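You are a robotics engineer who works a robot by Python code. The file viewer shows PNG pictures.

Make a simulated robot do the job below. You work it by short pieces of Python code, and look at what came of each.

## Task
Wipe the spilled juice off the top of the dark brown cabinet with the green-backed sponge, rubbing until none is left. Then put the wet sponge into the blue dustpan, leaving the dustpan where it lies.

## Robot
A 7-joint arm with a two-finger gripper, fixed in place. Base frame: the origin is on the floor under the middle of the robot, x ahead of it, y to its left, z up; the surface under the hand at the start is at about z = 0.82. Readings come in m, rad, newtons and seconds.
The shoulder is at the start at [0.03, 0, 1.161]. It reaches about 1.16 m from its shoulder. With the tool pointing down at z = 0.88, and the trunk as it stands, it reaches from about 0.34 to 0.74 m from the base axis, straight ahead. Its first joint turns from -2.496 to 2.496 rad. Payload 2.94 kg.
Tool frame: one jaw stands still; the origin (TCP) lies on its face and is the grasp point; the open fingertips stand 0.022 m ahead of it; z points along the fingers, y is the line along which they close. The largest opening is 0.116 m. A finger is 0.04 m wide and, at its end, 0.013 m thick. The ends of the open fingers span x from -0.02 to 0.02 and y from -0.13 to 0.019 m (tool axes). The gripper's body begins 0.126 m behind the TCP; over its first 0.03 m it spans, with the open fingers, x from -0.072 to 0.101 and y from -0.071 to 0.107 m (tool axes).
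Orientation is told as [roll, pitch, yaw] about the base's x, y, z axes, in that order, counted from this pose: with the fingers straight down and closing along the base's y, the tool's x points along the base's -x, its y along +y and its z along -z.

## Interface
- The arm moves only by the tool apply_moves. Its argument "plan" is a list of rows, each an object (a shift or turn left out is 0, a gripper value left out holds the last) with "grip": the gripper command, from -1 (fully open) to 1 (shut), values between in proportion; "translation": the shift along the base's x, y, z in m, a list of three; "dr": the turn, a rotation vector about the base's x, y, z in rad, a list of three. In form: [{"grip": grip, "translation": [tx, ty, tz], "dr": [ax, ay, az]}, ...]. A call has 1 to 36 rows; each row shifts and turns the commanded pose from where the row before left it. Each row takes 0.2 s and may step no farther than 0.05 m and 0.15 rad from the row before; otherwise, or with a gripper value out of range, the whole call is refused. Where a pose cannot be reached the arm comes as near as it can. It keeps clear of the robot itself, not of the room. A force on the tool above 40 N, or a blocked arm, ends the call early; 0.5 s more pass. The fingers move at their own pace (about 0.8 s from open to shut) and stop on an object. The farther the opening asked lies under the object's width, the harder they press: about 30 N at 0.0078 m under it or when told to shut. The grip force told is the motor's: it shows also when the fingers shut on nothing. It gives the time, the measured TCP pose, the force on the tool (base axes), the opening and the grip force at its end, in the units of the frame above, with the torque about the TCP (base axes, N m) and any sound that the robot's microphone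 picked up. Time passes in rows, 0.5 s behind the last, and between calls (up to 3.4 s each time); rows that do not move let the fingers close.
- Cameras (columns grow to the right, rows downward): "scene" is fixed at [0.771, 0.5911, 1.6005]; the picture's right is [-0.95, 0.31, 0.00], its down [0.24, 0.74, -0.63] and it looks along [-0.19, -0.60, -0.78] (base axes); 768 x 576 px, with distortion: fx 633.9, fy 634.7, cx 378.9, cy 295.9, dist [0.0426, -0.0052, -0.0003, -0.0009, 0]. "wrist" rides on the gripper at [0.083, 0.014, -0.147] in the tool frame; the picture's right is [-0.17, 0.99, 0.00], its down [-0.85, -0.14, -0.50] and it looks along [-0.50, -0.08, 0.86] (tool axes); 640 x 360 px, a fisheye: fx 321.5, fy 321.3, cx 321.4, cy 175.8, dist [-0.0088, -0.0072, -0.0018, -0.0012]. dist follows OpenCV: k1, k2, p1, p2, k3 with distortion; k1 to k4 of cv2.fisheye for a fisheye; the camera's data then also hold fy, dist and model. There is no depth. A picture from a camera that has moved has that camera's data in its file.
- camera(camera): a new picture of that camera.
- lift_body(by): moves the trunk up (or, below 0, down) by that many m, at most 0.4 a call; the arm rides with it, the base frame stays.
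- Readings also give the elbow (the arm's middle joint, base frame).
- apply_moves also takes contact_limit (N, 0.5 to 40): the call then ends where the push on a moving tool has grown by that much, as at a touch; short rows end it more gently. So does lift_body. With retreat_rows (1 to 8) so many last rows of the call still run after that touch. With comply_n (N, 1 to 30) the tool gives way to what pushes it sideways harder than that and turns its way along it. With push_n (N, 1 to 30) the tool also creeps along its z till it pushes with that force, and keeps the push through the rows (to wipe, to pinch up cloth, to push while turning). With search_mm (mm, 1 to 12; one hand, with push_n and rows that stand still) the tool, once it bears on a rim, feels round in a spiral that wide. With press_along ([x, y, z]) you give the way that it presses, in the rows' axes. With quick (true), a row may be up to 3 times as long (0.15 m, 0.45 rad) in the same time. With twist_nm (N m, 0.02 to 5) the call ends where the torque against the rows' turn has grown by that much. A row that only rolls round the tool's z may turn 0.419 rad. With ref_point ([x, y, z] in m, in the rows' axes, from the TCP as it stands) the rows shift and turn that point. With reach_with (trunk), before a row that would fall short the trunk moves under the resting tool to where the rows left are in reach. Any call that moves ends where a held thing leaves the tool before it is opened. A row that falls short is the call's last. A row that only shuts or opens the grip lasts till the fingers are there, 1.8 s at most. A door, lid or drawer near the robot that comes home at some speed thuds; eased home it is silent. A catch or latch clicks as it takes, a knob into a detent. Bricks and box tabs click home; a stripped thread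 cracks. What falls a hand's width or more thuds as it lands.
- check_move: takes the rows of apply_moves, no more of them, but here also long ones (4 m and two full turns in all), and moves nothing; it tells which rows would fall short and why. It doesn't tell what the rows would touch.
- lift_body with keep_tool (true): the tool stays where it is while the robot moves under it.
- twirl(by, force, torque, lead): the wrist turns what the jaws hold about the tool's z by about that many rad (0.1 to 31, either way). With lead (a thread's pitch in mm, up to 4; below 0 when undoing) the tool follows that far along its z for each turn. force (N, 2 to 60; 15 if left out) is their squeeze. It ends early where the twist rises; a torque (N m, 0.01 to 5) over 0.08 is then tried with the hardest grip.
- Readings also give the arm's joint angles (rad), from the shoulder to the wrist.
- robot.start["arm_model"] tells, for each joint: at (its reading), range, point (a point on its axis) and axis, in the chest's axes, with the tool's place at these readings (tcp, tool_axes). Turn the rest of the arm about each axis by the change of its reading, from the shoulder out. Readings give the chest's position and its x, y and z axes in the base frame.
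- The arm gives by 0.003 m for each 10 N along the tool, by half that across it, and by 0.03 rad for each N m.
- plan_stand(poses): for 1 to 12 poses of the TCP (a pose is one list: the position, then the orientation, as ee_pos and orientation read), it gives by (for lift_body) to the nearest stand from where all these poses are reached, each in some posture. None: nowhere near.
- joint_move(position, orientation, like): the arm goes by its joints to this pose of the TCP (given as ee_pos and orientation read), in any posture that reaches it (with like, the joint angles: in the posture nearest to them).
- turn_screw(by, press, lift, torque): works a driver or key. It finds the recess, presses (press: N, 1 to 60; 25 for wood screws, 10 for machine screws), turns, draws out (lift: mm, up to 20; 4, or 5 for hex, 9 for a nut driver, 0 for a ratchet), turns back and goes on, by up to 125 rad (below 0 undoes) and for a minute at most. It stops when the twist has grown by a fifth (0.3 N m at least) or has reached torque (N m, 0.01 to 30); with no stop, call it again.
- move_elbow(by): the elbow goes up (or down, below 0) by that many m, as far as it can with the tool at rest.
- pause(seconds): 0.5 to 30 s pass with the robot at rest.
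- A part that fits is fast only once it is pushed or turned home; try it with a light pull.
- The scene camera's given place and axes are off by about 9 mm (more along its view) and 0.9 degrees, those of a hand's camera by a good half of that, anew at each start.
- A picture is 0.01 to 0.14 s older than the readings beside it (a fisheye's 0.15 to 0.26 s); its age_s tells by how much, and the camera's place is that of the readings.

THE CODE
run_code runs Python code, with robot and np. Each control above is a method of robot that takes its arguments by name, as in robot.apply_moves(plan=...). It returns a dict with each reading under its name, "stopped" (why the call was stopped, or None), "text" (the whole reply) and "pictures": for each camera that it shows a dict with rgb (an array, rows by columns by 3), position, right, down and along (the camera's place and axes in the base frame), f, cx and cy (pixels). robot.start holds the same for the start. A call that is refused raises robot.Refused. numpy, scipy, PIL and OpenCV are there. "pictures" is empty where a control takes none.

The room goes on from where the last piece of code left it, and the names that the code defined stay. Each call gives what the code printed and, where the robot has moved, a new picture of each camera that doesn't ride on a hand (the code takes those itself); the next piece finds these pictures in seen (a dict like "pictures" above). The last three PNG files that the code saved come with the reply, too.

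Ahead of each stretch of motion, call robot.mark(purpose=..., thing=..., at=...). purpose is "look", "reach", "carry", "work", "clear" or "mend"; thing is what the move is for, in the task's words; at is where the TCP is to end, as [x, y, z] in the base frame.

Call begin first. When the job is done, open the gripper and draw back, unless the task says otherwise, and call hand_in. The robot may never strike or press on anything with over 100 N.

Request:
begin()

```text
The code runs in /workdir/runs/start0.
time: 0.0
ee_pos: [0.5962, -0.1016, 1.1425]
orientation: [0.002, 0.002, 0.001]
force: [0.4, 0.1, -1.0]
moment: [-0.03, 0.0, 0.0]
finger_gap: 0.1162
finger_force: 0.0
joint angles: [0.093, 0.244, 0.073, 0.305, -0.119, 0.394, -0.147]
elbow: [0.4024, -0.074, 1.5672]
trunk travel left (down, up): [-0.339, 0.151]
chest position: [0.0032, 0.0003, 1.2446]
chest axes: [[1.0, -0.0004, -0.002], [0.0004, 1.0, 0.0004], [0.002, -0.0004, 1.0]]
at 0 s; pictures: scene
```

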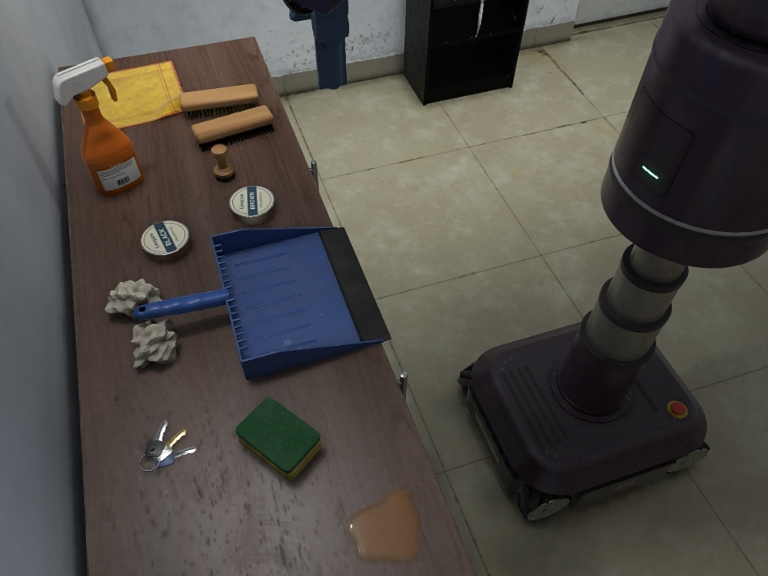

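```python
import cv2, os
from PIL import Image
print(robot.start.keys())
for k,v in robot.start.items():
    if k not in('pictures',): print(k, v)
sc=robot.start['pictures']['scene']
print({k:v for k,v in sc.items() if k!='rgb'})
w=robot.camera(camera='wrist')
print(w.keys()); wp=w['pictures']['wrist']
print({k:v for k,v in wp.items() if k!='rgb'})
Image.fromarray(sc['rgb']).resize((1536,1152),Image.LANCZOS).save('s0.png')
Image.fromarray(wp['rgb']).resize((1280,720),Image.LANCZOS).save('w0.png')
print(os.getcwd())
```

```text
dict_keys(['stopped', 'text', 'time', 'ee_pos', 'orientation', 'force', 'moment', 'finger_gap', 'finger_force', 'joint angles', 'elbow', 'trunk travel left (down, up)', 'chest position', 'chest axes', 'pictures', 'arm_model'])
stopped None
text time: 0.0
ee_pos: [0.5962, -0.1016, 1.1425]
orientation: [0.002, 0.002, 0.001]
force: [0.4, 0.1, -1.0]
moment: [-0.03, 0.0, 0.0]
finger_gap: 0.1162
finger_force: 0.0
joint angles: [0.093, 0.244, 0.073, 0.305, -0.119, 0.394, -0.147]
elbow: [0.4024, -0.074, 1.5672]
trunk travel left (down, up): [-0.339, 0.151]
chest position: [0.0032, 0.0003, 1.2446]
chest axes: [[1.0, -0.0004, -0.002], [0.0004, 1.0, 0.0004], [0.002, -0.0004, 1.0]]
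time 0.0
ee_pos [0.5962, -0.1016, 1.1425]
orientation [0.002, 0.002, 0.001]
force [0.4, 0.1, -1.0]
moment [-0.03, 0.0, 0.0]
finger_gap 0.1162
finger_force 0.0
joint angles [0.093, 0.244, 0.073, 0.305, -0.119, 0.394, -0.147]
elbow [0.4024, -0.074, 1.5672]
trunk travel left (down, up) [-0.339, 0.151]
chest position [0.0032, 0.0003, 1.2446]
chest axes [[1.0, -0.0004, -0.002], [0.0004, 1.0, 0.0004], [0.002, -0.0004, 1.0]]
arm_model {'at': [0.09233, 0.24365, 0.07348, 0.30526, -0.11781, 0.39532, -0.14608], 'range': [[-2.46091, 2.46091], [-0.41888, 0.64577], [-0.62832, 0.62832], [-0.29671, 0.64577], [-2.86234, 2.86234], [-0.68068, 0.68068], [-3.00197, 3.00197]], 'point': [[0.0277, 0.0005, -0.084], [0.0754, -0.0039, 0.1276], [0.1653, -0.0172, 0.2291], [0.3978, -0.0727, 0.3236], [0.4604, -0.0819, 0.2982], [0.5906, -0.1011, 0.1648], [0.5907, -0.1011, 0.1048]], 'axis': [[0.002, -0.0004, -1.0], [0.2767, 2.9872, -0.0007], [1.4856, -0.1379, -1.3319], [0.7534, 3.9041, 0.4362], [0.918, -0.1355, -0.3728], [0.4381, 2.9678, -0.0001], [0.0029, -0.0005, -1.0]], 'slides': [False, False, False, False, False, False, False], 'tcp': [0.5913, -0.1012, -0.0981], 'tool_axes': [[-1.0, 0.0004, -0.0029], [0.0004, 1.0, -0.0005], [0.0029, -0.0005, -1.0]]}
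{'position': array([0.771 , 0.5911, 1.6005]), 'right': array([-0.9513,  0.3082,  0.    ]), 'down': array([ 0.2397,  0.7399, -0.6285]), 'along': array([-0.1937, -0.5979, -0.7778]), 'f': 633.9, 'cx': 378.9, 'cy': 295.9, 'fy': 634.7, 'dist': array([ 0.0426, -0.0052, -0.0003, -0.0009,  0.    ]), 'model': 'radial', 'age_s': 0.099}
dict_keys(['stopped', 'text', 'taken', 'pictures'])
{'position': array([ 0.5133, -0.0894,  1.2902]), 'right': array([ 1.680e-01,  9.857e-01, -1.000e-04]), 'down': array([ 0.853 , -0.1454,  0.5012]), 'along': array([ 0.4941, -0.0843, -0.8654]), 'f': 321.5, 'cx': 321.4, 'cy': 175.8, 'fy': 321.3, 'dist': array([-0.0088, -0.0072, -0.0018, -0.0012]), 'model': 'fisheye', 'age_s': 0.213}
/workdir/runs/start0
at 0 s; pictures: s0.png, w0.png
```

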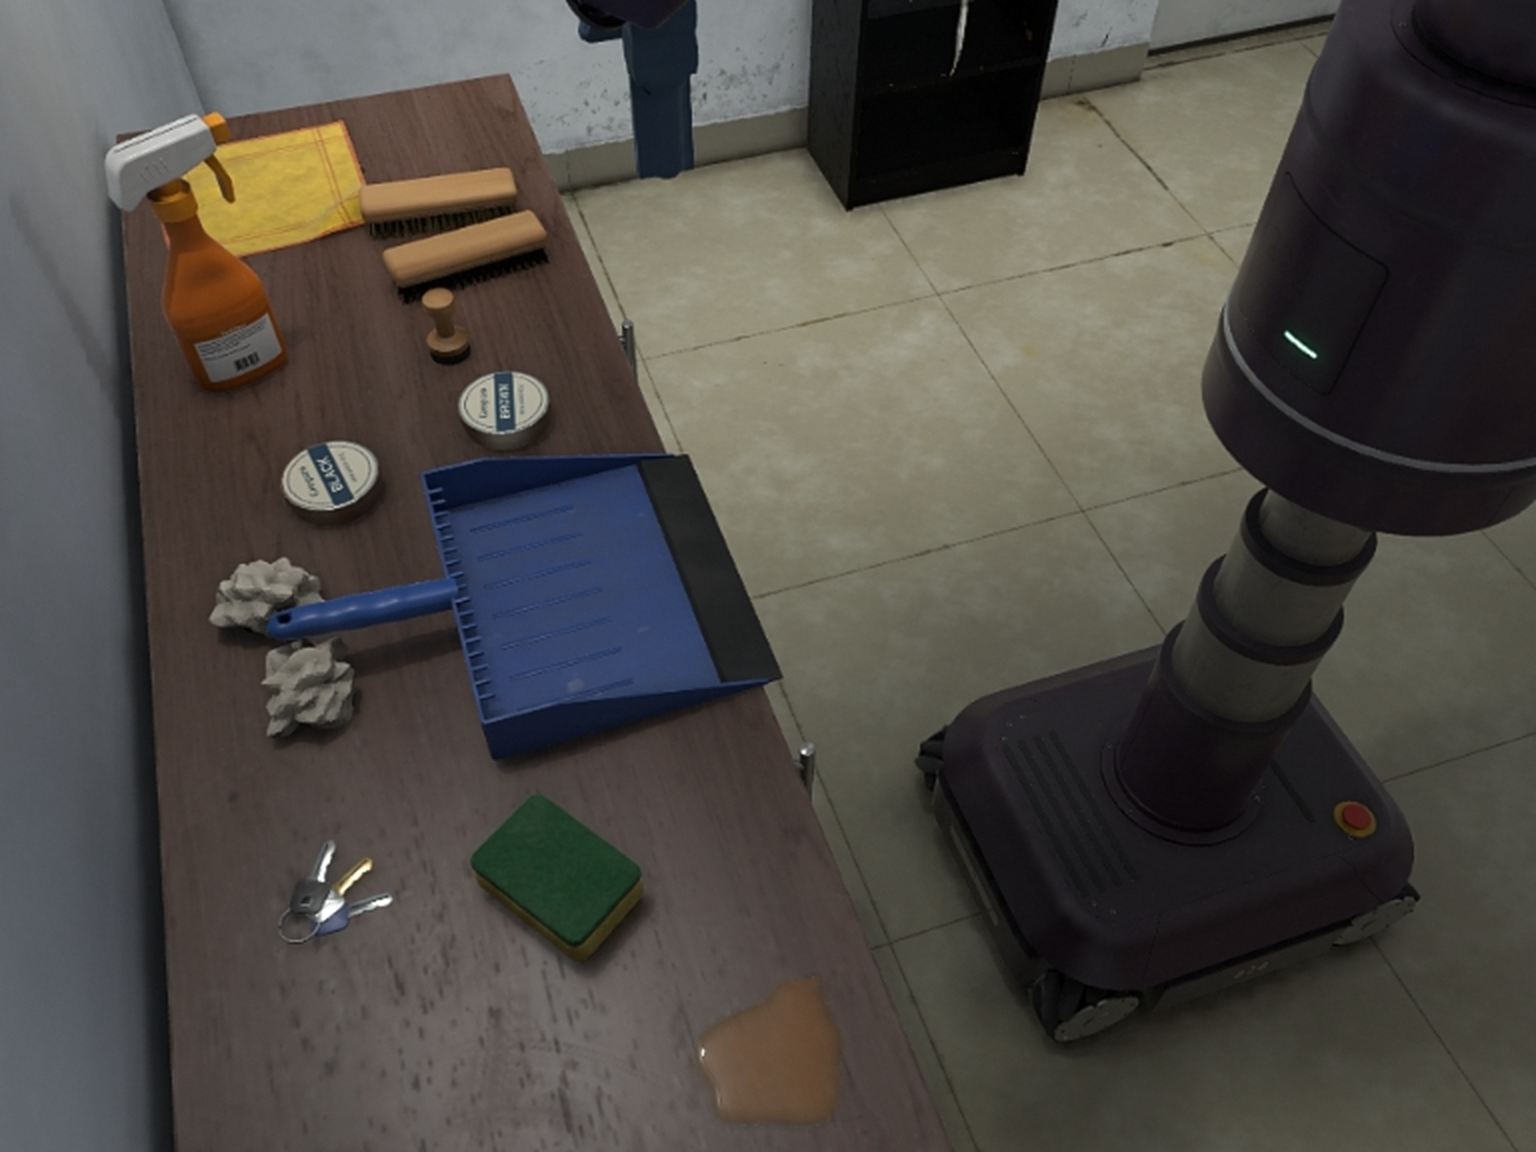

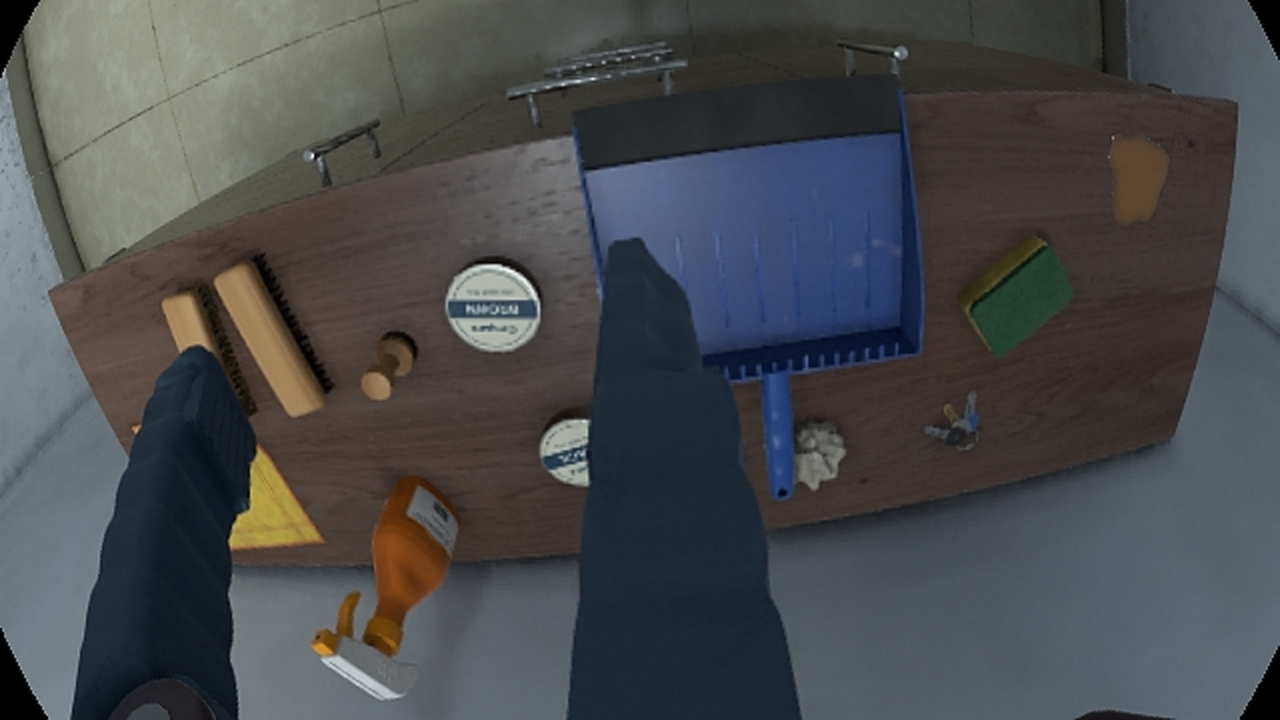

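```python
def ray(c,uv):
    K=np.array([[c['f'],0,c['cx']],[0,c['fy'],c['cy']],[0,0,1.]])
    p=np.array(uv,float).reshape(-1,1,2)
    if c['model']=='fisheye': n=cv2.fisheye.undistortPoints(p,K,np.array(c['dist'],float))
    else: n=cv2.undistortPoints(p,K,np.array(c['dist'],float))
    n=n.reshape(-1,2)
    d=n[:,:1]*c['right']+n[:,1:]*c['down']+c['along']
    return d/np.linalg.norm(d,axis=1,keepdims=True)
def onz(c,uv,z):
    d=ray(c,uv); t=(z-c['position'][2])/d[:,2]
    return c['position']+d*t[:,None]
def proj(c,P):
    P=np.array(P,float).reshape(-1,3)-c['position']
    Q=np.stack([P@c['right'],P@c['down'],P@c['along']],1).reshape(-1,1,3)
    K=np.array([[c['f'],0,c['cx']],[0,c['fy'],c['cy']],[0,0,1.]])
    if c['model']=='fisheye': uv,_=cv2.fisheye.projectPoints(Q,np.zeros(3),np.zeros(3),K,np.array(c['dist'],float))
    else: uv,_=cv2.projectPoints(Q,np.zeros(3),np.zeros(3),K,np.array(c['dist'],float))
    return uv.reshape(-1,2)
def tri(obs):
    A=np.zeros((3,3));b=np.zeros(3);L=[]
    for c,uv in obs:
        d=ray(c,uv)[0];M=np.eye(3)-np.outer(d,d);A+=M;b+=M@c['position'];L.append((M,c['position']))
    p=np.linalg.solve(A,b)
    return p,[np.linalg.norm(M@(p-o)) for M,o in L]
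def crop(c,box,s,name,gain=1.0):
    x0,y0,x1,y1=box
    im=np.clip(c['rgb'][y0:y1,x0:x1].astype(float)*gain,0,255).astype(np.uint8)
    im=cv2.resize(im,None,fx=s,fy=s,interpolation=cv2.INTER_CUBIC)
    Image.fromarray(im).save(name)
np.set_printoptions(precision=4,suppress=True)
crop(sc,(220,380,440,576),6,'a.png',1.4)
crop(wp,(460,40,630,200),7,'b.png',1.4)
```

```text
at 0 s; pictures: a.png, b.png
```

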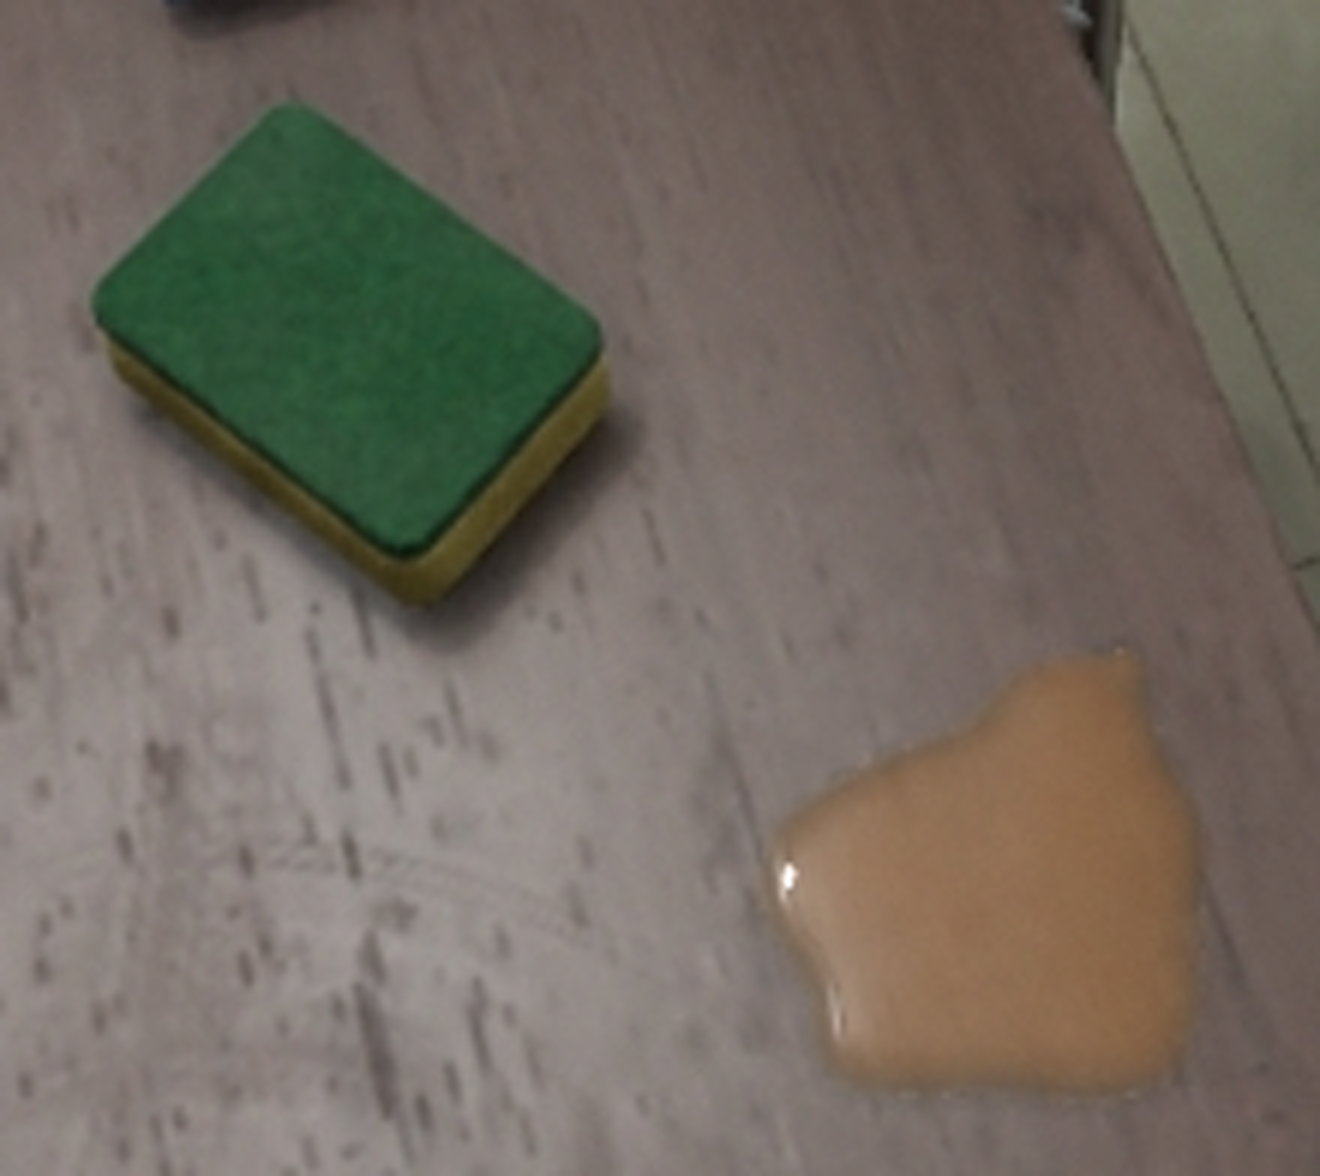

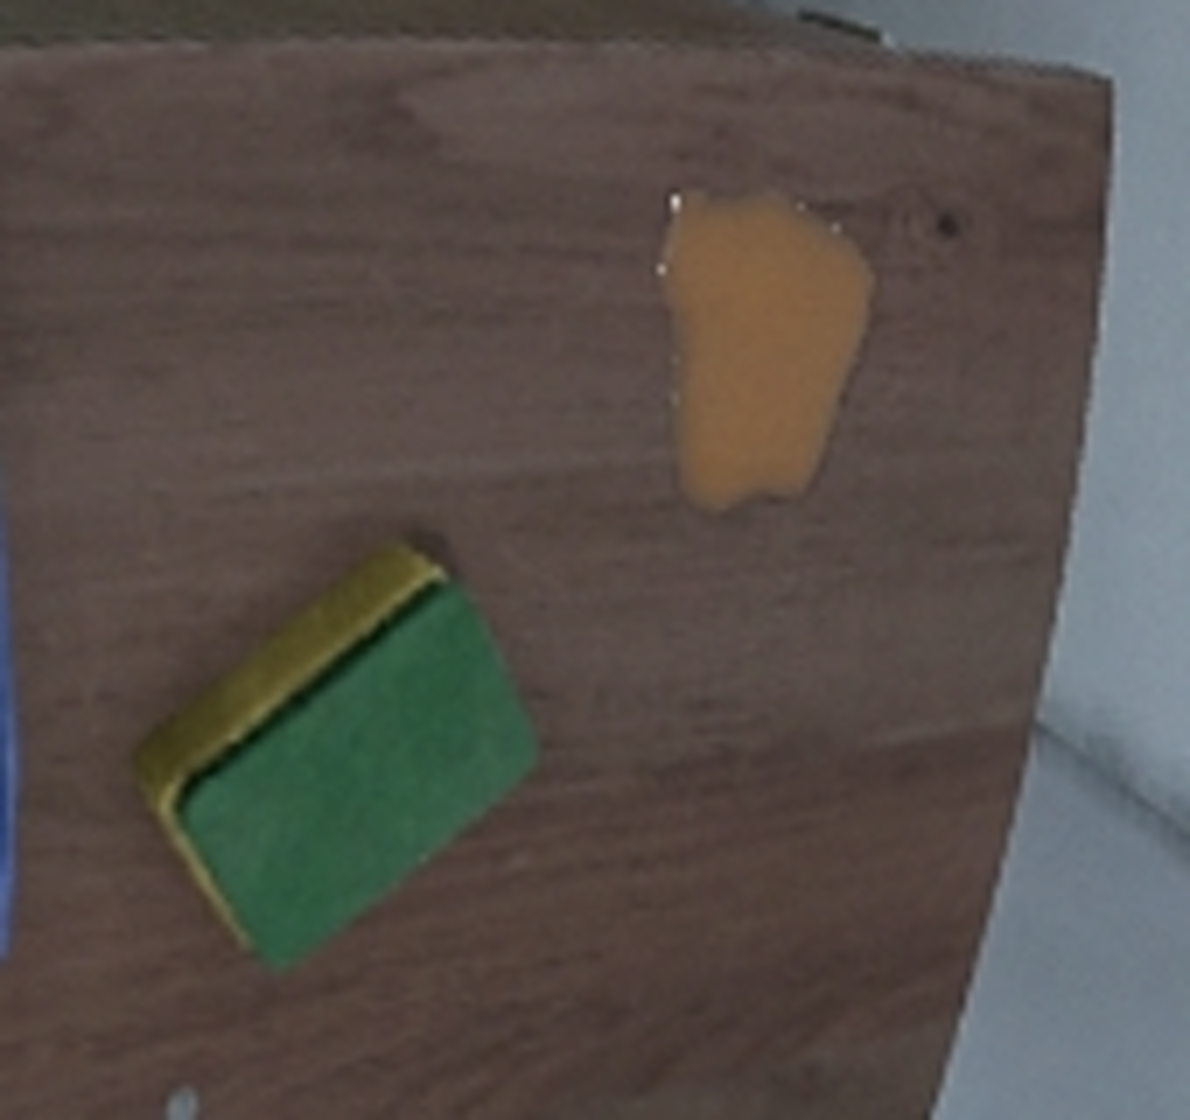

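```python
def uc(p,box,s): return (np.array(p,float)+0.5)/s-0.5+np.array(box[:2])
bs=(220,380);bw=(460,40)
S=uc([(287,90),(614,330),(405,556),(80,302)],bs,6)
W=uc([(172,800),(456,583),(548,757),(275,980)],bw,7)
for a,b in zip(S,W): print(tri([(sc,a),(wp,b)]))
print(onz(sc,S,0.85)); print(onz(wp,W,0.85))
PS=uc([(1130,652),(1040,665),(970,735),(860,775),(775,850),(830,1000),(850,1085),(1000,1088),(1150,1090),(1190,1020),(1200,850),(1145,730)],bs,6)
PW=uc([(675,195),(660,265),(680,400),(695,505),(740,500),(805,490),(875,280),(840,235),(770,195)],bw,7)
print(onz(sc,PS,0.82)); print(onz(wp,PW,0.82))
print('tip',tri([(sc,PS[0]),(wp,PW[0])]))
# table corners
print('far right front',tri([(sc,(255,37)),(wp,(24.5,145))]))
print(onz(wp,[(618.5,51),(587,218),(24.5,145),(500,46),(250,72),(400,263),(150,283)],0.82))
print(onz(sc,[(255,37),(475,575),(400,400),(58,68),(87,575)],0.82))
# dustpan
for a,b in [((344.5,227.5),(287,56)),((390,339),(446,37)),((212,237),(300,190)),((242,361),(461,177)),((141.5,310),(391,246)),((252,202),(246,154)),((287.5,342.5),(428,130))]:
    print(tri([(sc,a),(wp,b)]))
```

```text
(array([0.7733, 0.1379, 0.8548]), [np.float64(0.0074702120902912575), np.float64(0.007470212090291509)])
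(array([0.7216, 0.2155, 0.8565]), [np.float64(0.004124854813433982), np.float64(0.004124854813433843)])
(array([0.7738, 0.252 , 0.8569]), [np.float64(0.005439650272715551), np.float64(0.005439650272715596)])
(array([0.8276, 0.1743, 0.8552]), [np.float64(0.005389283099743053), np.float64(0.005389283099743114)])
[[0.7798 0.1305 0.85  ]
 [0.7249 0.2103 0.85  ]
 [0.7787 0.246  0.85  ]
 [0.8326 0.168  0.85  ]]
[[0.7685 0.1426 0.85  ]
 [0.7207 0.2213 0.85  ]
 [0.7724 0.2588 0.85  ]
 [0.8255 0.1789 0.85  ]]
[[0.6381 0.3004 0.82  ]
 [0.6571 0.2972 0.82  ]
 [0.6757 0.3068 0.82  ]
 [0.7    0.3077 0.82  ]
 [0.7209 0.317  0.82  ]
 [0.7187 0.3488 0.82  ]
 [0.7196 0.3654 0.82  ]
 [0.6918 0.3751 0.82  ]
 [0.6639 0.3845 0.82  ]
 [0.6519 0.3745 0.82  ]
 [0.6384 0.3438 0.82  ]
 [0.6407 0.3171 0.82  ]]
[[0.6334 0.3099 0.82  ]
 [0.652  0.3056 0.82  ]
 [0.6893 0.3167 0.82  ]
 [0.7196 0.3265 0.82  ]
 [0.7194 0.3444 0.82  ]
 [0.7181 0.3713 0.82  ]
 [0.6574 0.3928 0.82  ]
 [0.6445 0.3761 0.82  ]
 [0.6334 0.3463 0.82  ]]
tip (array([0.6354, 0.3037, 0.8257]), [np.float64(0.003785055366872984), np.float64(0.003785055366872716)])
far right front (array([ 0.5993, -0.8922,  0.774 ]), [np.float64(0.01398079157422874), np.float64(0.013980791574228758)])
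[[ 0.595   0.5059  0.82  ]
 [ 1.0173  0.5091  0.82  ]
 [ 0.5848 -0.7997  0.82  ]
 [ 0.5945  0.1844  0.82  ]
 [ 0.5875 -0.21    0.82  ]
 [ 1.0206 -0.0068  0.82  ]
 [ 1.0189 -0.617   0.82  ]]
[[ 0.6123 -0.8345  0.82  ]
 [ 0.5986  0.4214  0.82  ]
 [ 0.6061  0.1778  0.82  ]
 [ 1.0451 -0.831   0.82  ]
 [ 1.0243  0.2809  0.82  ]]
(array([ 0.5818, -0.1526,  0.8345]), [np.float64(0.009325419053606726), np.float64(0.009325419053606615)])
(array([0.5819, 0.0831, 0.8284]), [np.float64(0.006842888411849137), np.float64(0.006842888411848994)])
(array([ 0.7978, -0.1779,  0.8485]), [np.float64(0.01139166718483876), np.float64(0.01139166718483885)])
(array([0.7966, 0.0883, 0.8749]), [np.float64(0.0061406126899162545), np.float64(0.0061406126899162675)])
(array([ 0.9163, -0.0358,  0.8801]), [np.float64(0.006708019367329017), np.float64(0.00670801936732916)])
(array([ 0.7202, -0.2509,  0.8406]), [np.float64(0.010239340667158314), np.float64(0.01023934066715832)])
(array([0.7284, 0.0452, 0.8296]), [np.float64(0.006973672815014611), np.float64(0.006973672815014502)])
at 0 s; pictures: none, as the robot has not moved
```

```python
from scipy.spatial.transform import Rotation as Rot
R0=np.diag([-1.,1,-1])
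def Rt(o): return Rot.from_euler('xyz',o).as_matrix()@R0
st=robot.start
R=Rt(st['orientation']);p=np.array(st['ee_pos'])
print(proj(wp,[p+R@np.array(q) for q in [(0,0,0.022),(0,0.013,0.022),(0,-0.116,0.022),(0,-0.13,0.022),(0.02,0,0.022),(0.02,-0.116,0.022)]])*2)
C=np.array([0.774,0.198]);u=np.array([np.cos(np.radians(34.5)),np.sin(np.radians(34.5))])
for yaw,sg in((-55.5,1),(124.5,-1)):
    g=C+sg*u*0.037; y=np.radians(yaw)
    G=[g[0],g[1],0.854,0,0,y]
    print(yaw,G)
    print(robot.plan_stand(poses=[G,[g[0],g[1],0.95,0,0,y]])['text'])
    print(robot.check_move(plan=[{'translation':list(np.array([g[0],g[1],0.95])-p),'dr':[0,0,y]},{'translation':[0,0,-0.096]}])['text'])
print(onz(wp,[(552,5),(552,35)],0.0))
```

```text
[[649.4455 308.7526]
 [693.1769 302.169 ]
 [313.0752 364.03  ]
 [282.4226 369.5046]
 [637.7254 246.1006]
 [291.0019 312.7251]]
-55.5 [np.float64(0.8044926689790146), np.float64(0.2189570307662188), 0.854, 0, 0, np.float64(-0.9686577348568529)]
by: None
would fall short: row 1, 2 (row 1: the arm can't take that pose from this posture; short by 0.11 m and 0.244 rad; no clear posture reaches the last pose from here; it does with the tool turned by [0.297, -0.436, 0.0] rad about the base axes; with reach_with the robot looks for a place from which the rows are in reach)
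124.5 [np.float64(0.7435073310209854), np.float64(0.1770429692337812), 0.854, 0, 0, np.float64(2.17293491873294)]
by: None
would fall short: row 2 (row 2: the arm can't take that pose from this posture; short by 0.071 m and 0.0 rad; the last pose is in reach with the trunk moved by -0.1 m; with reach_with the robot looks for a place from which the rows are in reach)
[[0.5332 0.982  0.    ]
 [0.6809 0.9751 0.    ]]
at 0 s; pictures: scene
```

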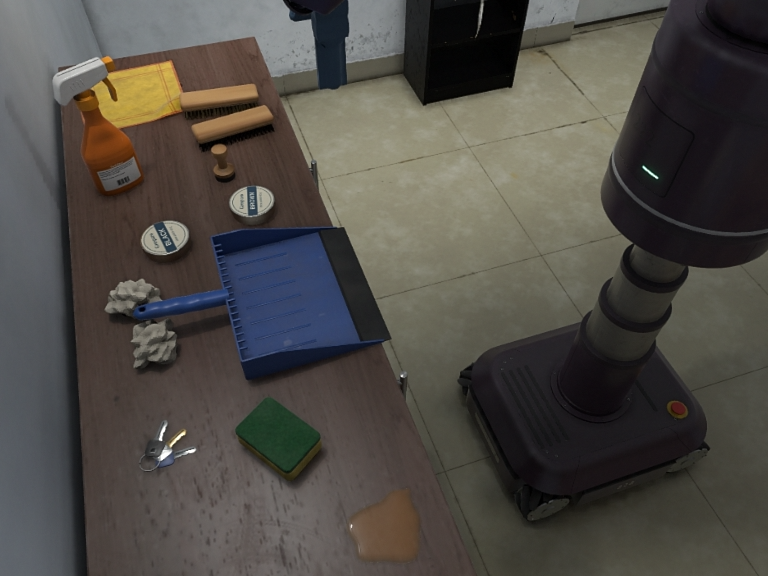

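```python
az=np.radians(20)
for z in (0.854,0.90,0.95):
  for r in (0.72,0.74,0.76,0.77,0.78,0.79,0.80,0.82):
    P=[r*np.cos(az),r*np.sin(az),z]
    t=robot.plan_stand(poses=[P+[0,0,np.radians(120)]])['text']
    t2=robot.check_move(plan=[{'translation':list(np.array(P)-p),'dr':[0,0,np.radians(120)]}])['text']
    print(z,r,t,'|',t2[:260])
# moving jaw tip
d=ray(wp,[(97,174),(314,120)])@R; o=(wp['position']-p)@R
for dd in d:
    for x in (0.0,0.01,0.02):
        print(o+dd*(x-o[0])/dd[0])
```

```text
0.854 0.72 by: 0.0 | every row is in reach
0.854 0.74 by: 0.0 | every row is in reach
0.854 0.76 by: -0.1 | would fall short: row 1 (row 1: joint 2 at its end (1 is at the shoulder); short by 0.013 m and 0.052 rad; the last pose is in reach with the trunk moved by -0.1 m; with reach_with the robot looks for a place from which the rows are in reach)
0.854 0.77 by: None | would fall short: row 1 (row 1: joint 2 at its end (1 is at the shoulder); short by 0.032 m and 0.14 rad; no clear posture reaches the last pose from here; it does with the tool turned by [0.122, -0.227, 0.0] rad about the base axes; with reach_with the robot 
0.854 0.78 by: None | would fall short: row 1 (row 1: joint 2 at its end (1 is at the shoulder); short by 0.047 m and 0.209 rad; no clear posture reaches the last pose from here; it does with the tool turned by [0.122, -0.227, 0.0] rad about the base axes; with reach_with the robot
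0.854 0.79 by: None | would fall short: row 1 (row 1: joint 2 at its end (1 is at the shoulder); short by 0.063 m and 0.279 rad; no clear posture reaches the last pose from here; it does with the tool turned by [0.122, -0.227, 0.0] rad about the base axes; with reach_with the robot
0.854 0.8 by: None | would fall short: row 1 (row 1: the arm can't take that pose from this posture; short by 0.078 m and 0.314 rad; no clear posture reaches the last pose from here; it does with the tool turned by [0.122, -0.227, 0.0] rad about the base axes; with reach_with the 
0.854 0.82 by: None | would fall short: row 1 (row 1: the arm can't take that pose from this posture; short by 0.108 m and 0.436 rad; no clear posture reaches the last pose from here; it does with the tool turned by [0.122, -0.227, 0.0] rad about the base axes; with reach_with the 
0.9 0.72 by: 0.0 | every row is in reach
0.9 0.74 by: 0.0 | every row is in reach
0.9 0.76 by: -0.1 | every row is in reach
0.9 0.77 by: None | would fall short: row 1 (row 1: the arm can't take that pose from this posture; short by 0.021 m and 0.087 rad; no clear posture reaches the last pose from here; it does with the tool turned by [0.122, -0.227, 0.0] rad about the base axes; with reach_with the 
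0.9 0.78 by: None | would fall short: row 1 (row 1: the arm can't take that pose from this posture; short by 0.037 m and 0.175 rad; no clear posture reaches the last pose from here; it does with the tool turned by [0.122, -0.227, 0.0] rad about the base axes; with reach_with the 
0.9 0.79 by: None | would fall short: row 1 (row 1: the arm can't take that pose from this posture; short by 0.052 m and 0.244 rad; no clear posture reaches the last pose from here; it does with the tool turned by [0.122, -0.227, 0.0] rad about the base axes; with reach_with the 
0.9 0.8 by: None | would fall short: row 1 (row 1: the arm can't take that pose from this posture; short by 0.068 m and 0.314 rad; no clear posture reaches the last pose from here; it does with the tool turned by [0.122, -0.227, 0.0] rad about the base axes; with reach_with the 
0.9 0.82 by: None | would fall short: row 1 (row 1: the arm can't take that pose from this posture; short by 0.099 m and 0.436 rad; no clear posture reaches the last pose from here; it does with the tool turned by [0.122, -0.227, 0.0] rad about the base axes; with reach_with the 
0.95 0.72 by: 0.0 | every row is in reach
0.95 0.74 by: 0.0 | every row is in reach
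0.95 0.76 by: 0.0 | every row is in reach
0.95 0.77 by: None | would fall short: row 1 (row 1: the arm can't take that pose from this posture; short by 0.013 m and 0.07 rad; no clear posture reaches the last pose from here; it does with the tool turned by [0.122, -0.227, 0.0] rad about the base axes; with reach_with the r
0.95 0.78 by: None | would fall short: row 1 (row 1: the arm can't take that pose from this posture; short by 0.031 m and 0.157 rad; no clear posture reaches the last pose from here; it does with the tool turned by [0.122, -0.227, 0.0] rad about the base axes; with reach_with the 
0.95 0.79 by: None | would fall short: row 1 (row 1: the arm can't take that pose from this posture; short by 0.046 m and 0.227 rad; no clear posture reaches the last pose from here; it does with the tool turned by [0.122, -0.227, 0.0] rad about the base axes; with reach_with the 
0.95 0.8 by: None | would fall short: row 1 (row 1: the arm can't take that pose from this posture; short by 0.062 m and 0.297 rad; no clear posture reaches the last pose from here; it does with the tool turned by [0.122, -0.227, 0.0] rad about the base axes; with reach_with the 
0.95 0.82 by: None | would fall short: row 1 (row 1: the arm can't take that pose from this posture; short by 0.093 m and 0.419 rad; no clear posture reaches the last pose from here; it does with the tool turned by [0.122, -0.227, 0.0] rad about the base axes; with reach_with the 
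[ 0.     -0.208   0.0602]
[ 0.01   -0.1815  0.0352]
[ 0.02   -0.1549  0.0103]
[ 0.     -0.0078  0.084 ]
[ 0.01   -0.0054  0.0561]
[ 0.02   -0.0029  0.0283]
at 0 s; pictures: scene
```

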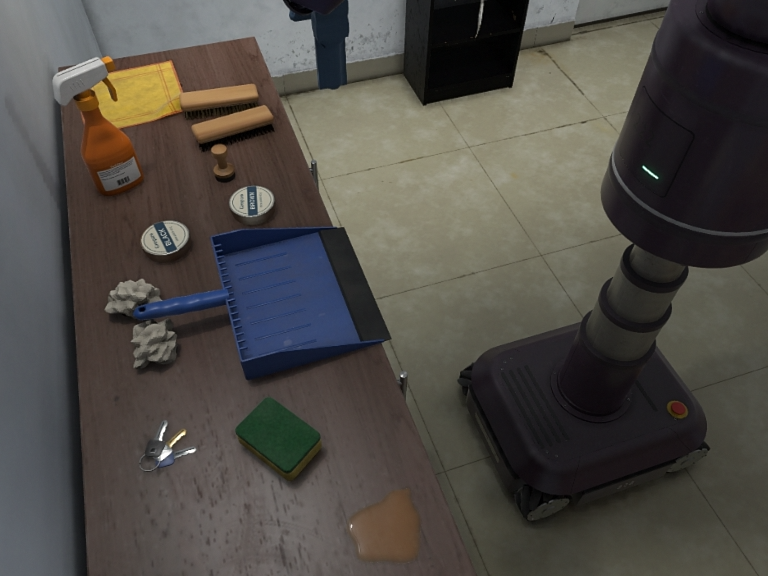

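```python
def prof(c,pp,RR,x=0.02,name='prof.png',gain=2.0):
    ys=np.arange(-0.2,0.08,0.00025);zs=np.arange(-0.16,0.06,0.00025)
    Y,Z=np.meshgrid(ys,zs)
    P=np.stack([np.full(Y.size,x),Y.ravel(),Z.ravel()],1)@RR.T+pp
    uv=proj(c,P).reshape(*Y.shape,2).astype(np.float32)
    im=cv2.remap(c['rgb'],uv[...,0],uv[...,1],cv2.INTER_CUBIC)
    im=np.clip(im*gain,0,255).astype(np.uint8)
    for y in np.arange(-0.2,0.08,0.02):
        i=int(round((y+0.2)/0.00025));cv2.line(im,(i,0),(i,im.shape[0]),(255,255,0) if abs(y)<1e-6 else (120,120,120),1);cv2.putText(im,'%.2f'%y,(i+2,12),0,0.4,(255,255,255))
    for z in np.arange(-0.16,0.06,0.02):
        i=int(round((z+0.16)/0.00025));cv2.line(im,(0,i),(im.shape[1],i),(255,255,0) if abs(z)<1e-6 else (120,120,120),1);cv2.putText(im,'%.2f'%z,(2,i-2),0,0.4,(255,255,255))
    Image.fromarray(im).save(name)
prof(wp,p,R)
crop(wp,(0,100,440,360),3,'b.png',2.5)
crop(sc,(270,0,380,110),8,'a.png',2.5)
```

```text
at 0 s; pictures: prof.png, b.png, a.png
```

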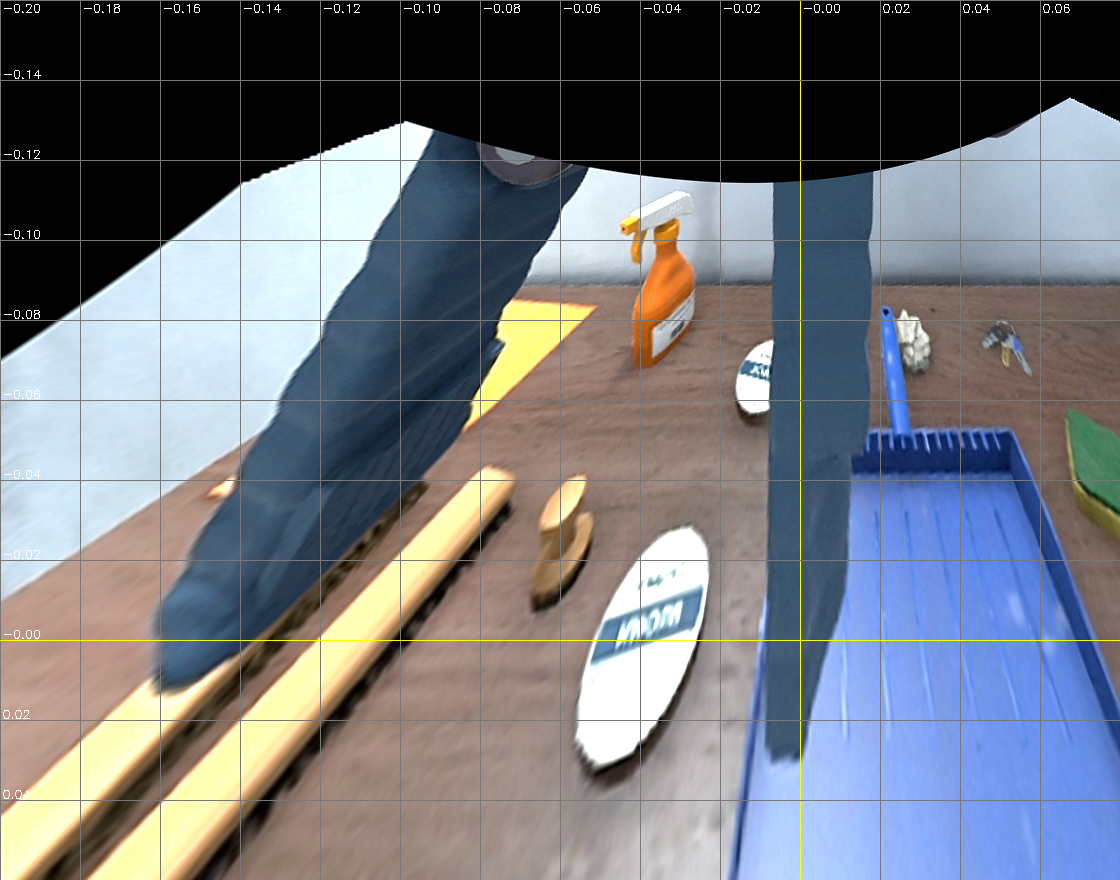

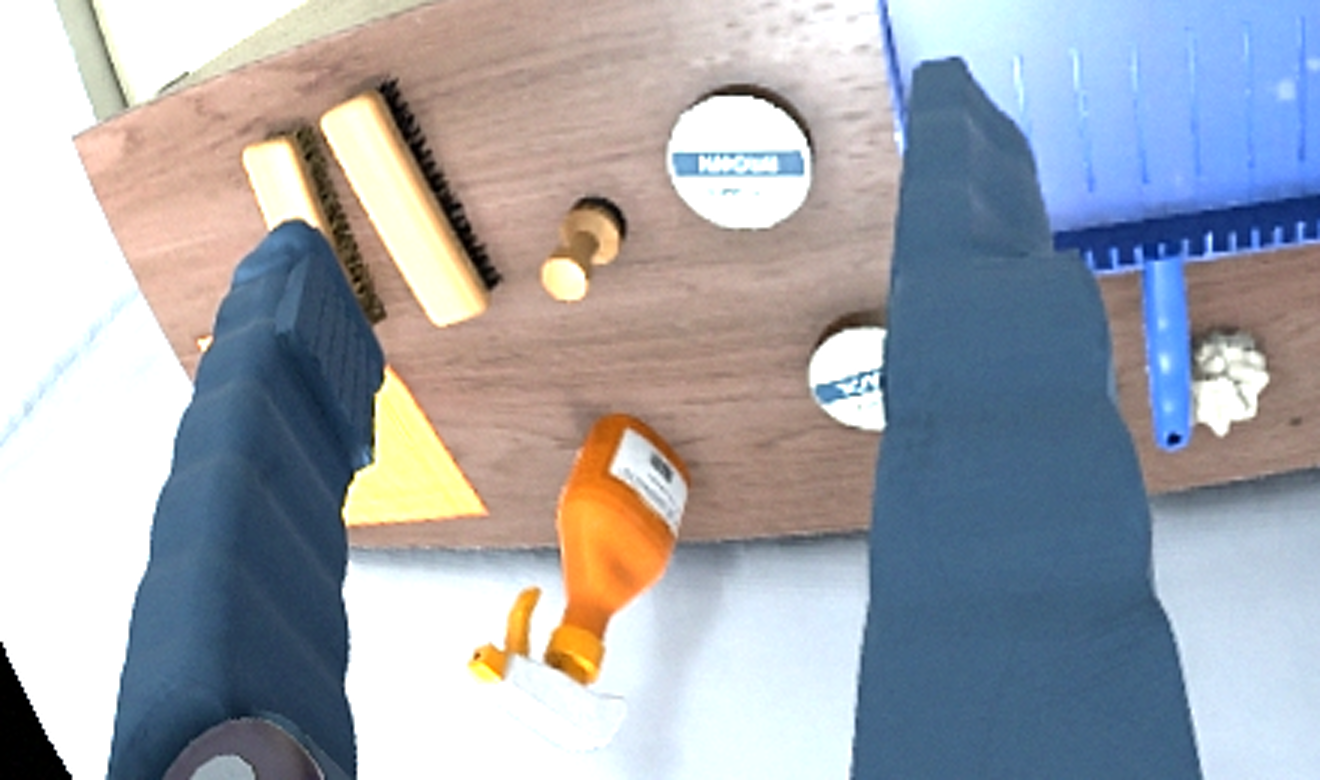

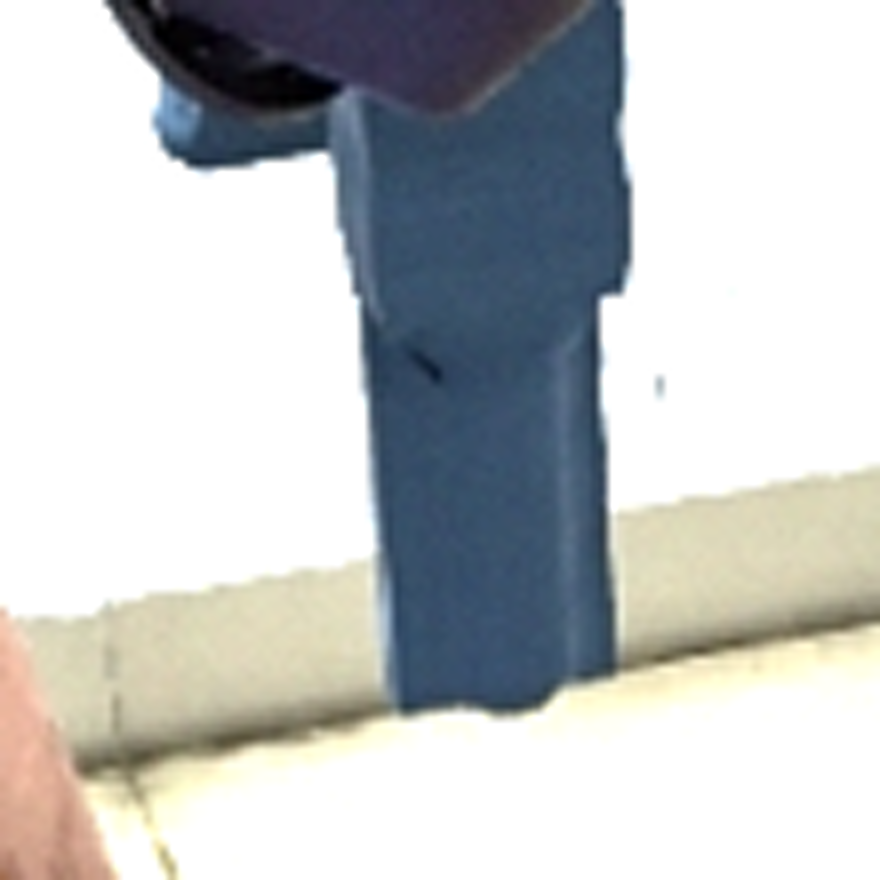

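```python
for a in (0.12,0.18):
  for azd,yawd in ((13.6,124.5),(27,124.5),(27,140),(27,160)):
    out=[]
    for r in (0.76,0.77,0.78,0.79,0.80):
        az=np.radians(azd)
        out.append((r,robot.plan_stand(poses=[[r*np.cos(az),r*np.sin(az),0.856,0,a,np.radians(yawd)]])['text']))
    print(a,azd,yawd,out)
```

```text
0.12 13.6 124.5 [(0.76, 'by: 0.0'), (0.77, 'by: -0.1'), (0.78, 'by: None'), (0.79, 'by: None'), (0.8, 'by: None')]
0.12 27 124.5 [(0.76, 'by: -0.1'), (0.77, 'by: None'), (0.78, 'by: None'), (0.79, 'by: None'), (0.8, 'by: None')]
0.12 27 140 [(0.76, 'by: 0.0'), (0.77, 'by: -0.1'), (0.78, 'by: None'), (0.79, 'by: None'), (0.8, 'by: None')]
0.12 27 160 [(0.76, 'by: 0.0'), (0.77, 'by: 0.0'), (0.78, 'by: -0.1'), (0.79, 'by: None'), (0.8, 'by: None')]
0.18 13.6 124.5 [(0.76, 'by: 0.0'), (0.77, 'by: -0.1'), (0.78, 'by: -0.1'), (0.79, 'by: None'), (0.8, 'by: None')]
0.18 27 124.5 [(0.76, 'by: -0.1'), (0.77, 'by: None'), (0.78, 'by: None'), (0.79, 'by: None'), (0.8, 'by: None')]
0.18 27 140 [(0.76, 'by: 0.0'), (0.77, 'by: -0.1'), (0.78, 'by: None'), (0.79, 'by: None'), (0.8, 'by: None')]
0.18 27 160 [(0.76, 'by: 0.0'), (0.77, 'by: 0.0'), (0.78, 'by: 0.0'), (0.79, 'by: -0.1'), (0.8, 'by: None')]
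at 0 s; pictures: scene
```

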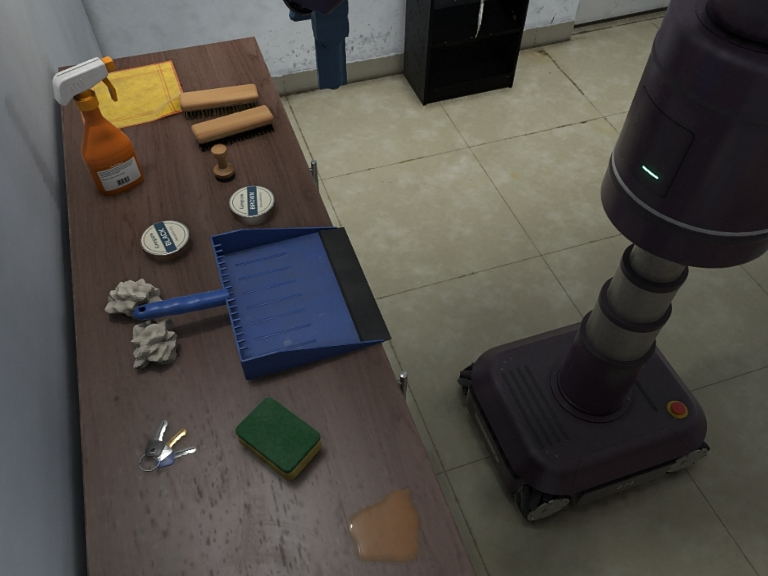

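```python
cmd={'p':np.array(st['ee_pos']),'R':Rot.from_euler('xyz',st['orientation']),'g':-1.0}
def ease(n):
    t=np.arange(1,n+1)/n
    return 0.35*t+0.65*(0.5-0.5*np.cos(np.pi*t))
def rows_from(Ps,Rs,gs):
    rows=[];pp=cmd['p'];rr=cmd['R']
    for P,Rr,g in zip(Ps,Rs,gs):
        rows.append({'translation':[float(v) for v in P-pp],'dr':[float(v) for v in (Rr*rr.inv()).as_rotvec()],'grip':float(g)})
        pp=P;rr=Rr
    return rows
def line(P,o=None,g=None,n=10):
    s=ease(n);P=np.array(P,float)
    e0=cmd['R'].as_euler('xyz'); e0[2]=e0[2]%(2*np.pi) if e0[2]<-1 else e0[2]
    e1=e0 if o is None else np.array(o,float)
    g=cmd['g'] if g is None else g
    return [cmd['p']+(P-cmd['p'])*k for k in s],[Rot.from_euler('xyz',e0+(e1-e0)*k) for k in s],[cmd['g']+(g-cmd['g'])*k for k in s]
def run(path,**kw):
    rows=rows_from(*path)
    r=robot.apply_moves(plan=rows,**kw)
    cmd['p'],cmd['R'],cmd['g']=path[0][-1],path[1][-1],path[2][-1]
    print(r['text']);return r
def wrist(name='w.png',gain=1.3):
    c=robot.camera(camera='wrist')['pictures']['wrist'];crop(c,(0,0,640,360),2,name,gain);return c
LEAN=0.17;YAW=np.radians(124.5)
C=np.array([0.773,0.203]);g=C-u*0.040
pre=np.array([g[0],g[1],0.925])
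robot.mark(purpose='reach',thing='green-backed sponge',at=[float(g[0]),float(g[1]),0.855])
r=robot.lift_body(by=-0.11);print(r['text'])
cmd['p']=np.array(r['ee_pos']);cmd['R']=Rot.from_euler('xyz',r['orientation'])
path=line(pre,[0,LEAN,YAW],-0.5,22)
ck=robot.check_move(plan=rows_from(*path))['text'];print(ck)
if 'every row' in ck:
    r1=run(path); w1=wrist()
```

```text
time: 1.9
ee_pos: [0.596, -0.1016, 1.0356]
orientation: [0.002, 0.002, 0.001]
force: [0.4, 0.2, 0.4]
moment: [-0.01, 0.03, 0.03]
finger_gap: 0.1162
finger_force: 0.0
joint angles: [0.087, 0.244, 0.077, 0.304, -0.124, 0.396, -0.145]
elbow: [0.3997, -0.0721, 1.4563]
trunk travel left (down, up): [-0.229, 0.261]
chest position: [0.0021, -0.0011, 1.1358]
chest axes: [[1.0, 0.0, -0.002], [0.0, 1.0, 0.0004], [0.002, -0.0004, 1.0]]
every row is in reach
time: 7.5
ee_pos: [0.7399, 0.1793, 0.9238]
orientation: [0.004, 0.169, 2.174]
force: [-0.9, 0.0, -1.1]
moment: [0.0, -0.05, -0.04]
finger_gap: 0.0867
finger_force: 0.0
joint angles: [-0.068, 0.487, -0.178, 0.016, -0.131, 0.525, -1.754]
elbow: [0.4978, 0.1401, 1.2743]
joints allow a turn about the tool's z of: [4.887, -1.222]
trunk travel left (down, up): [-0.229, 0.261]
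chest position: [0.0029, 0.0006, 1.136]
chest axes: [[1.0, 0.0, -0.0026], [0.0, 1.0, -0.0008], [0.0026, 0.0008, 1.0]]
at 8 s; pictures: scene, w.png
```

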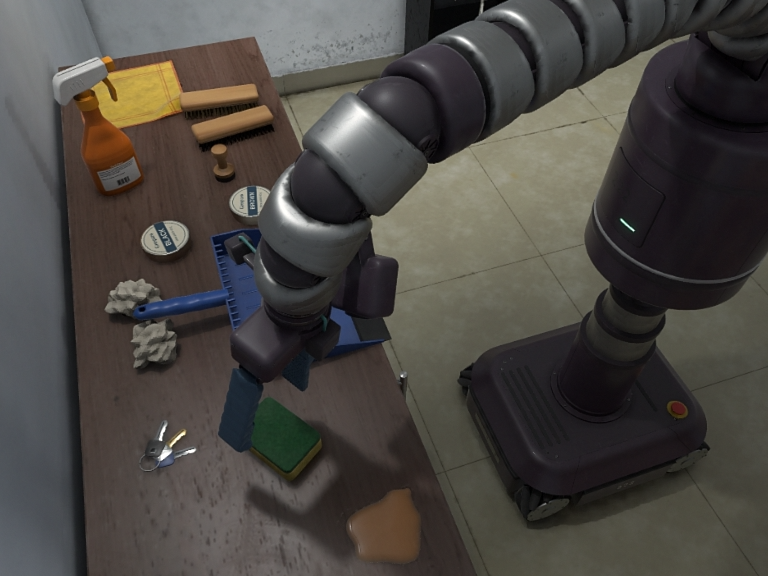

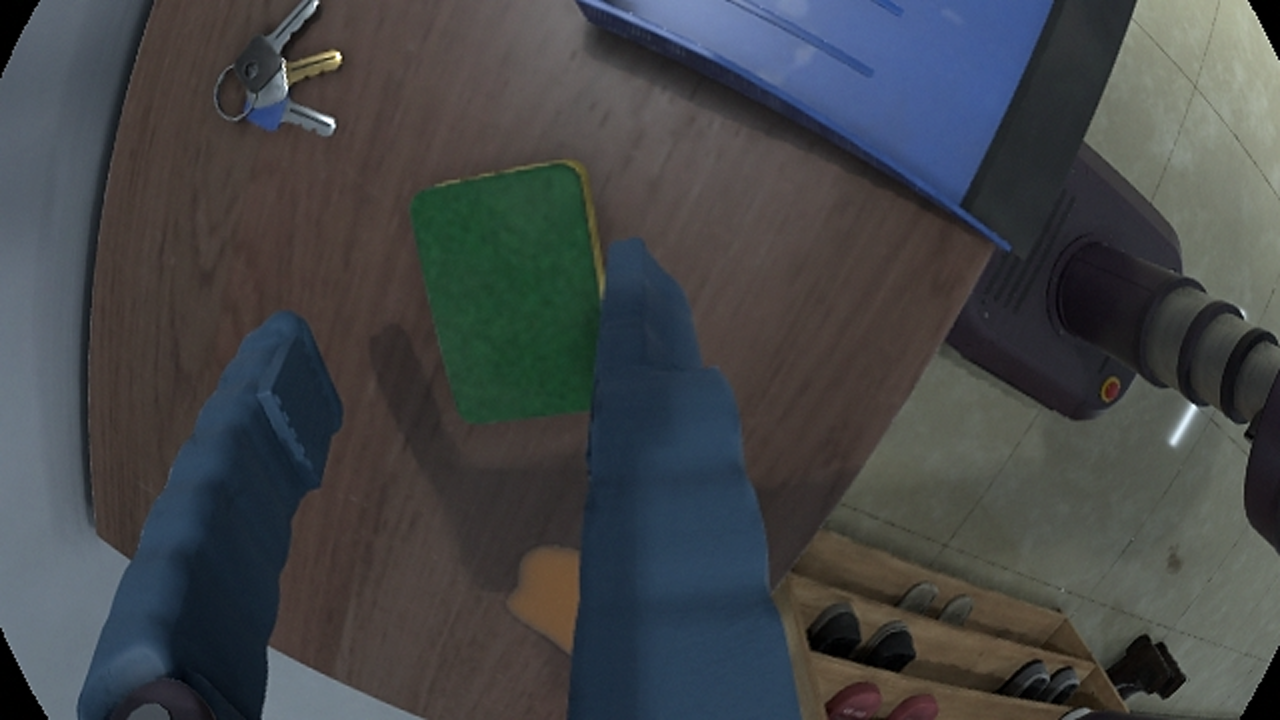

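```python
s1=seen['scene']
p1=np.array(r1['ee_pos']);R1=Rt(r1['orientation'])
prof(w1,p1,R1)
def tile(items,name):
    ims=[]
    for c,box,s,gain in items:
        x0,y0,x1,y1=box
        im=np.clip(c['rgb'][y0:y1,x0:x1].astype(float)*gain,0,255).astype(np.uint8)
        ims.append(cv2.resize(im,None,fx=s,fy=s,interpolation=cv2.INTER_CUBIC))
    H=max(i.shape[0] for i in ims)
    Image.fromarray(np.hstack([np.pad(i,((0,H-i.shape[0]),(0,0),(0,0))) for i in ims])).save(name)
tile([(sc,(135,415,200,480),8,1.3),(wp,(455,190,495,230),13,1.6),(w1,(105,0,175,70),8,1.3)],'a.png')
crop(s1,(200,330,340,490),7,'b.png',1.8)
```

```text
at 8 s; pictures: prof.png, a.png, b.png
```

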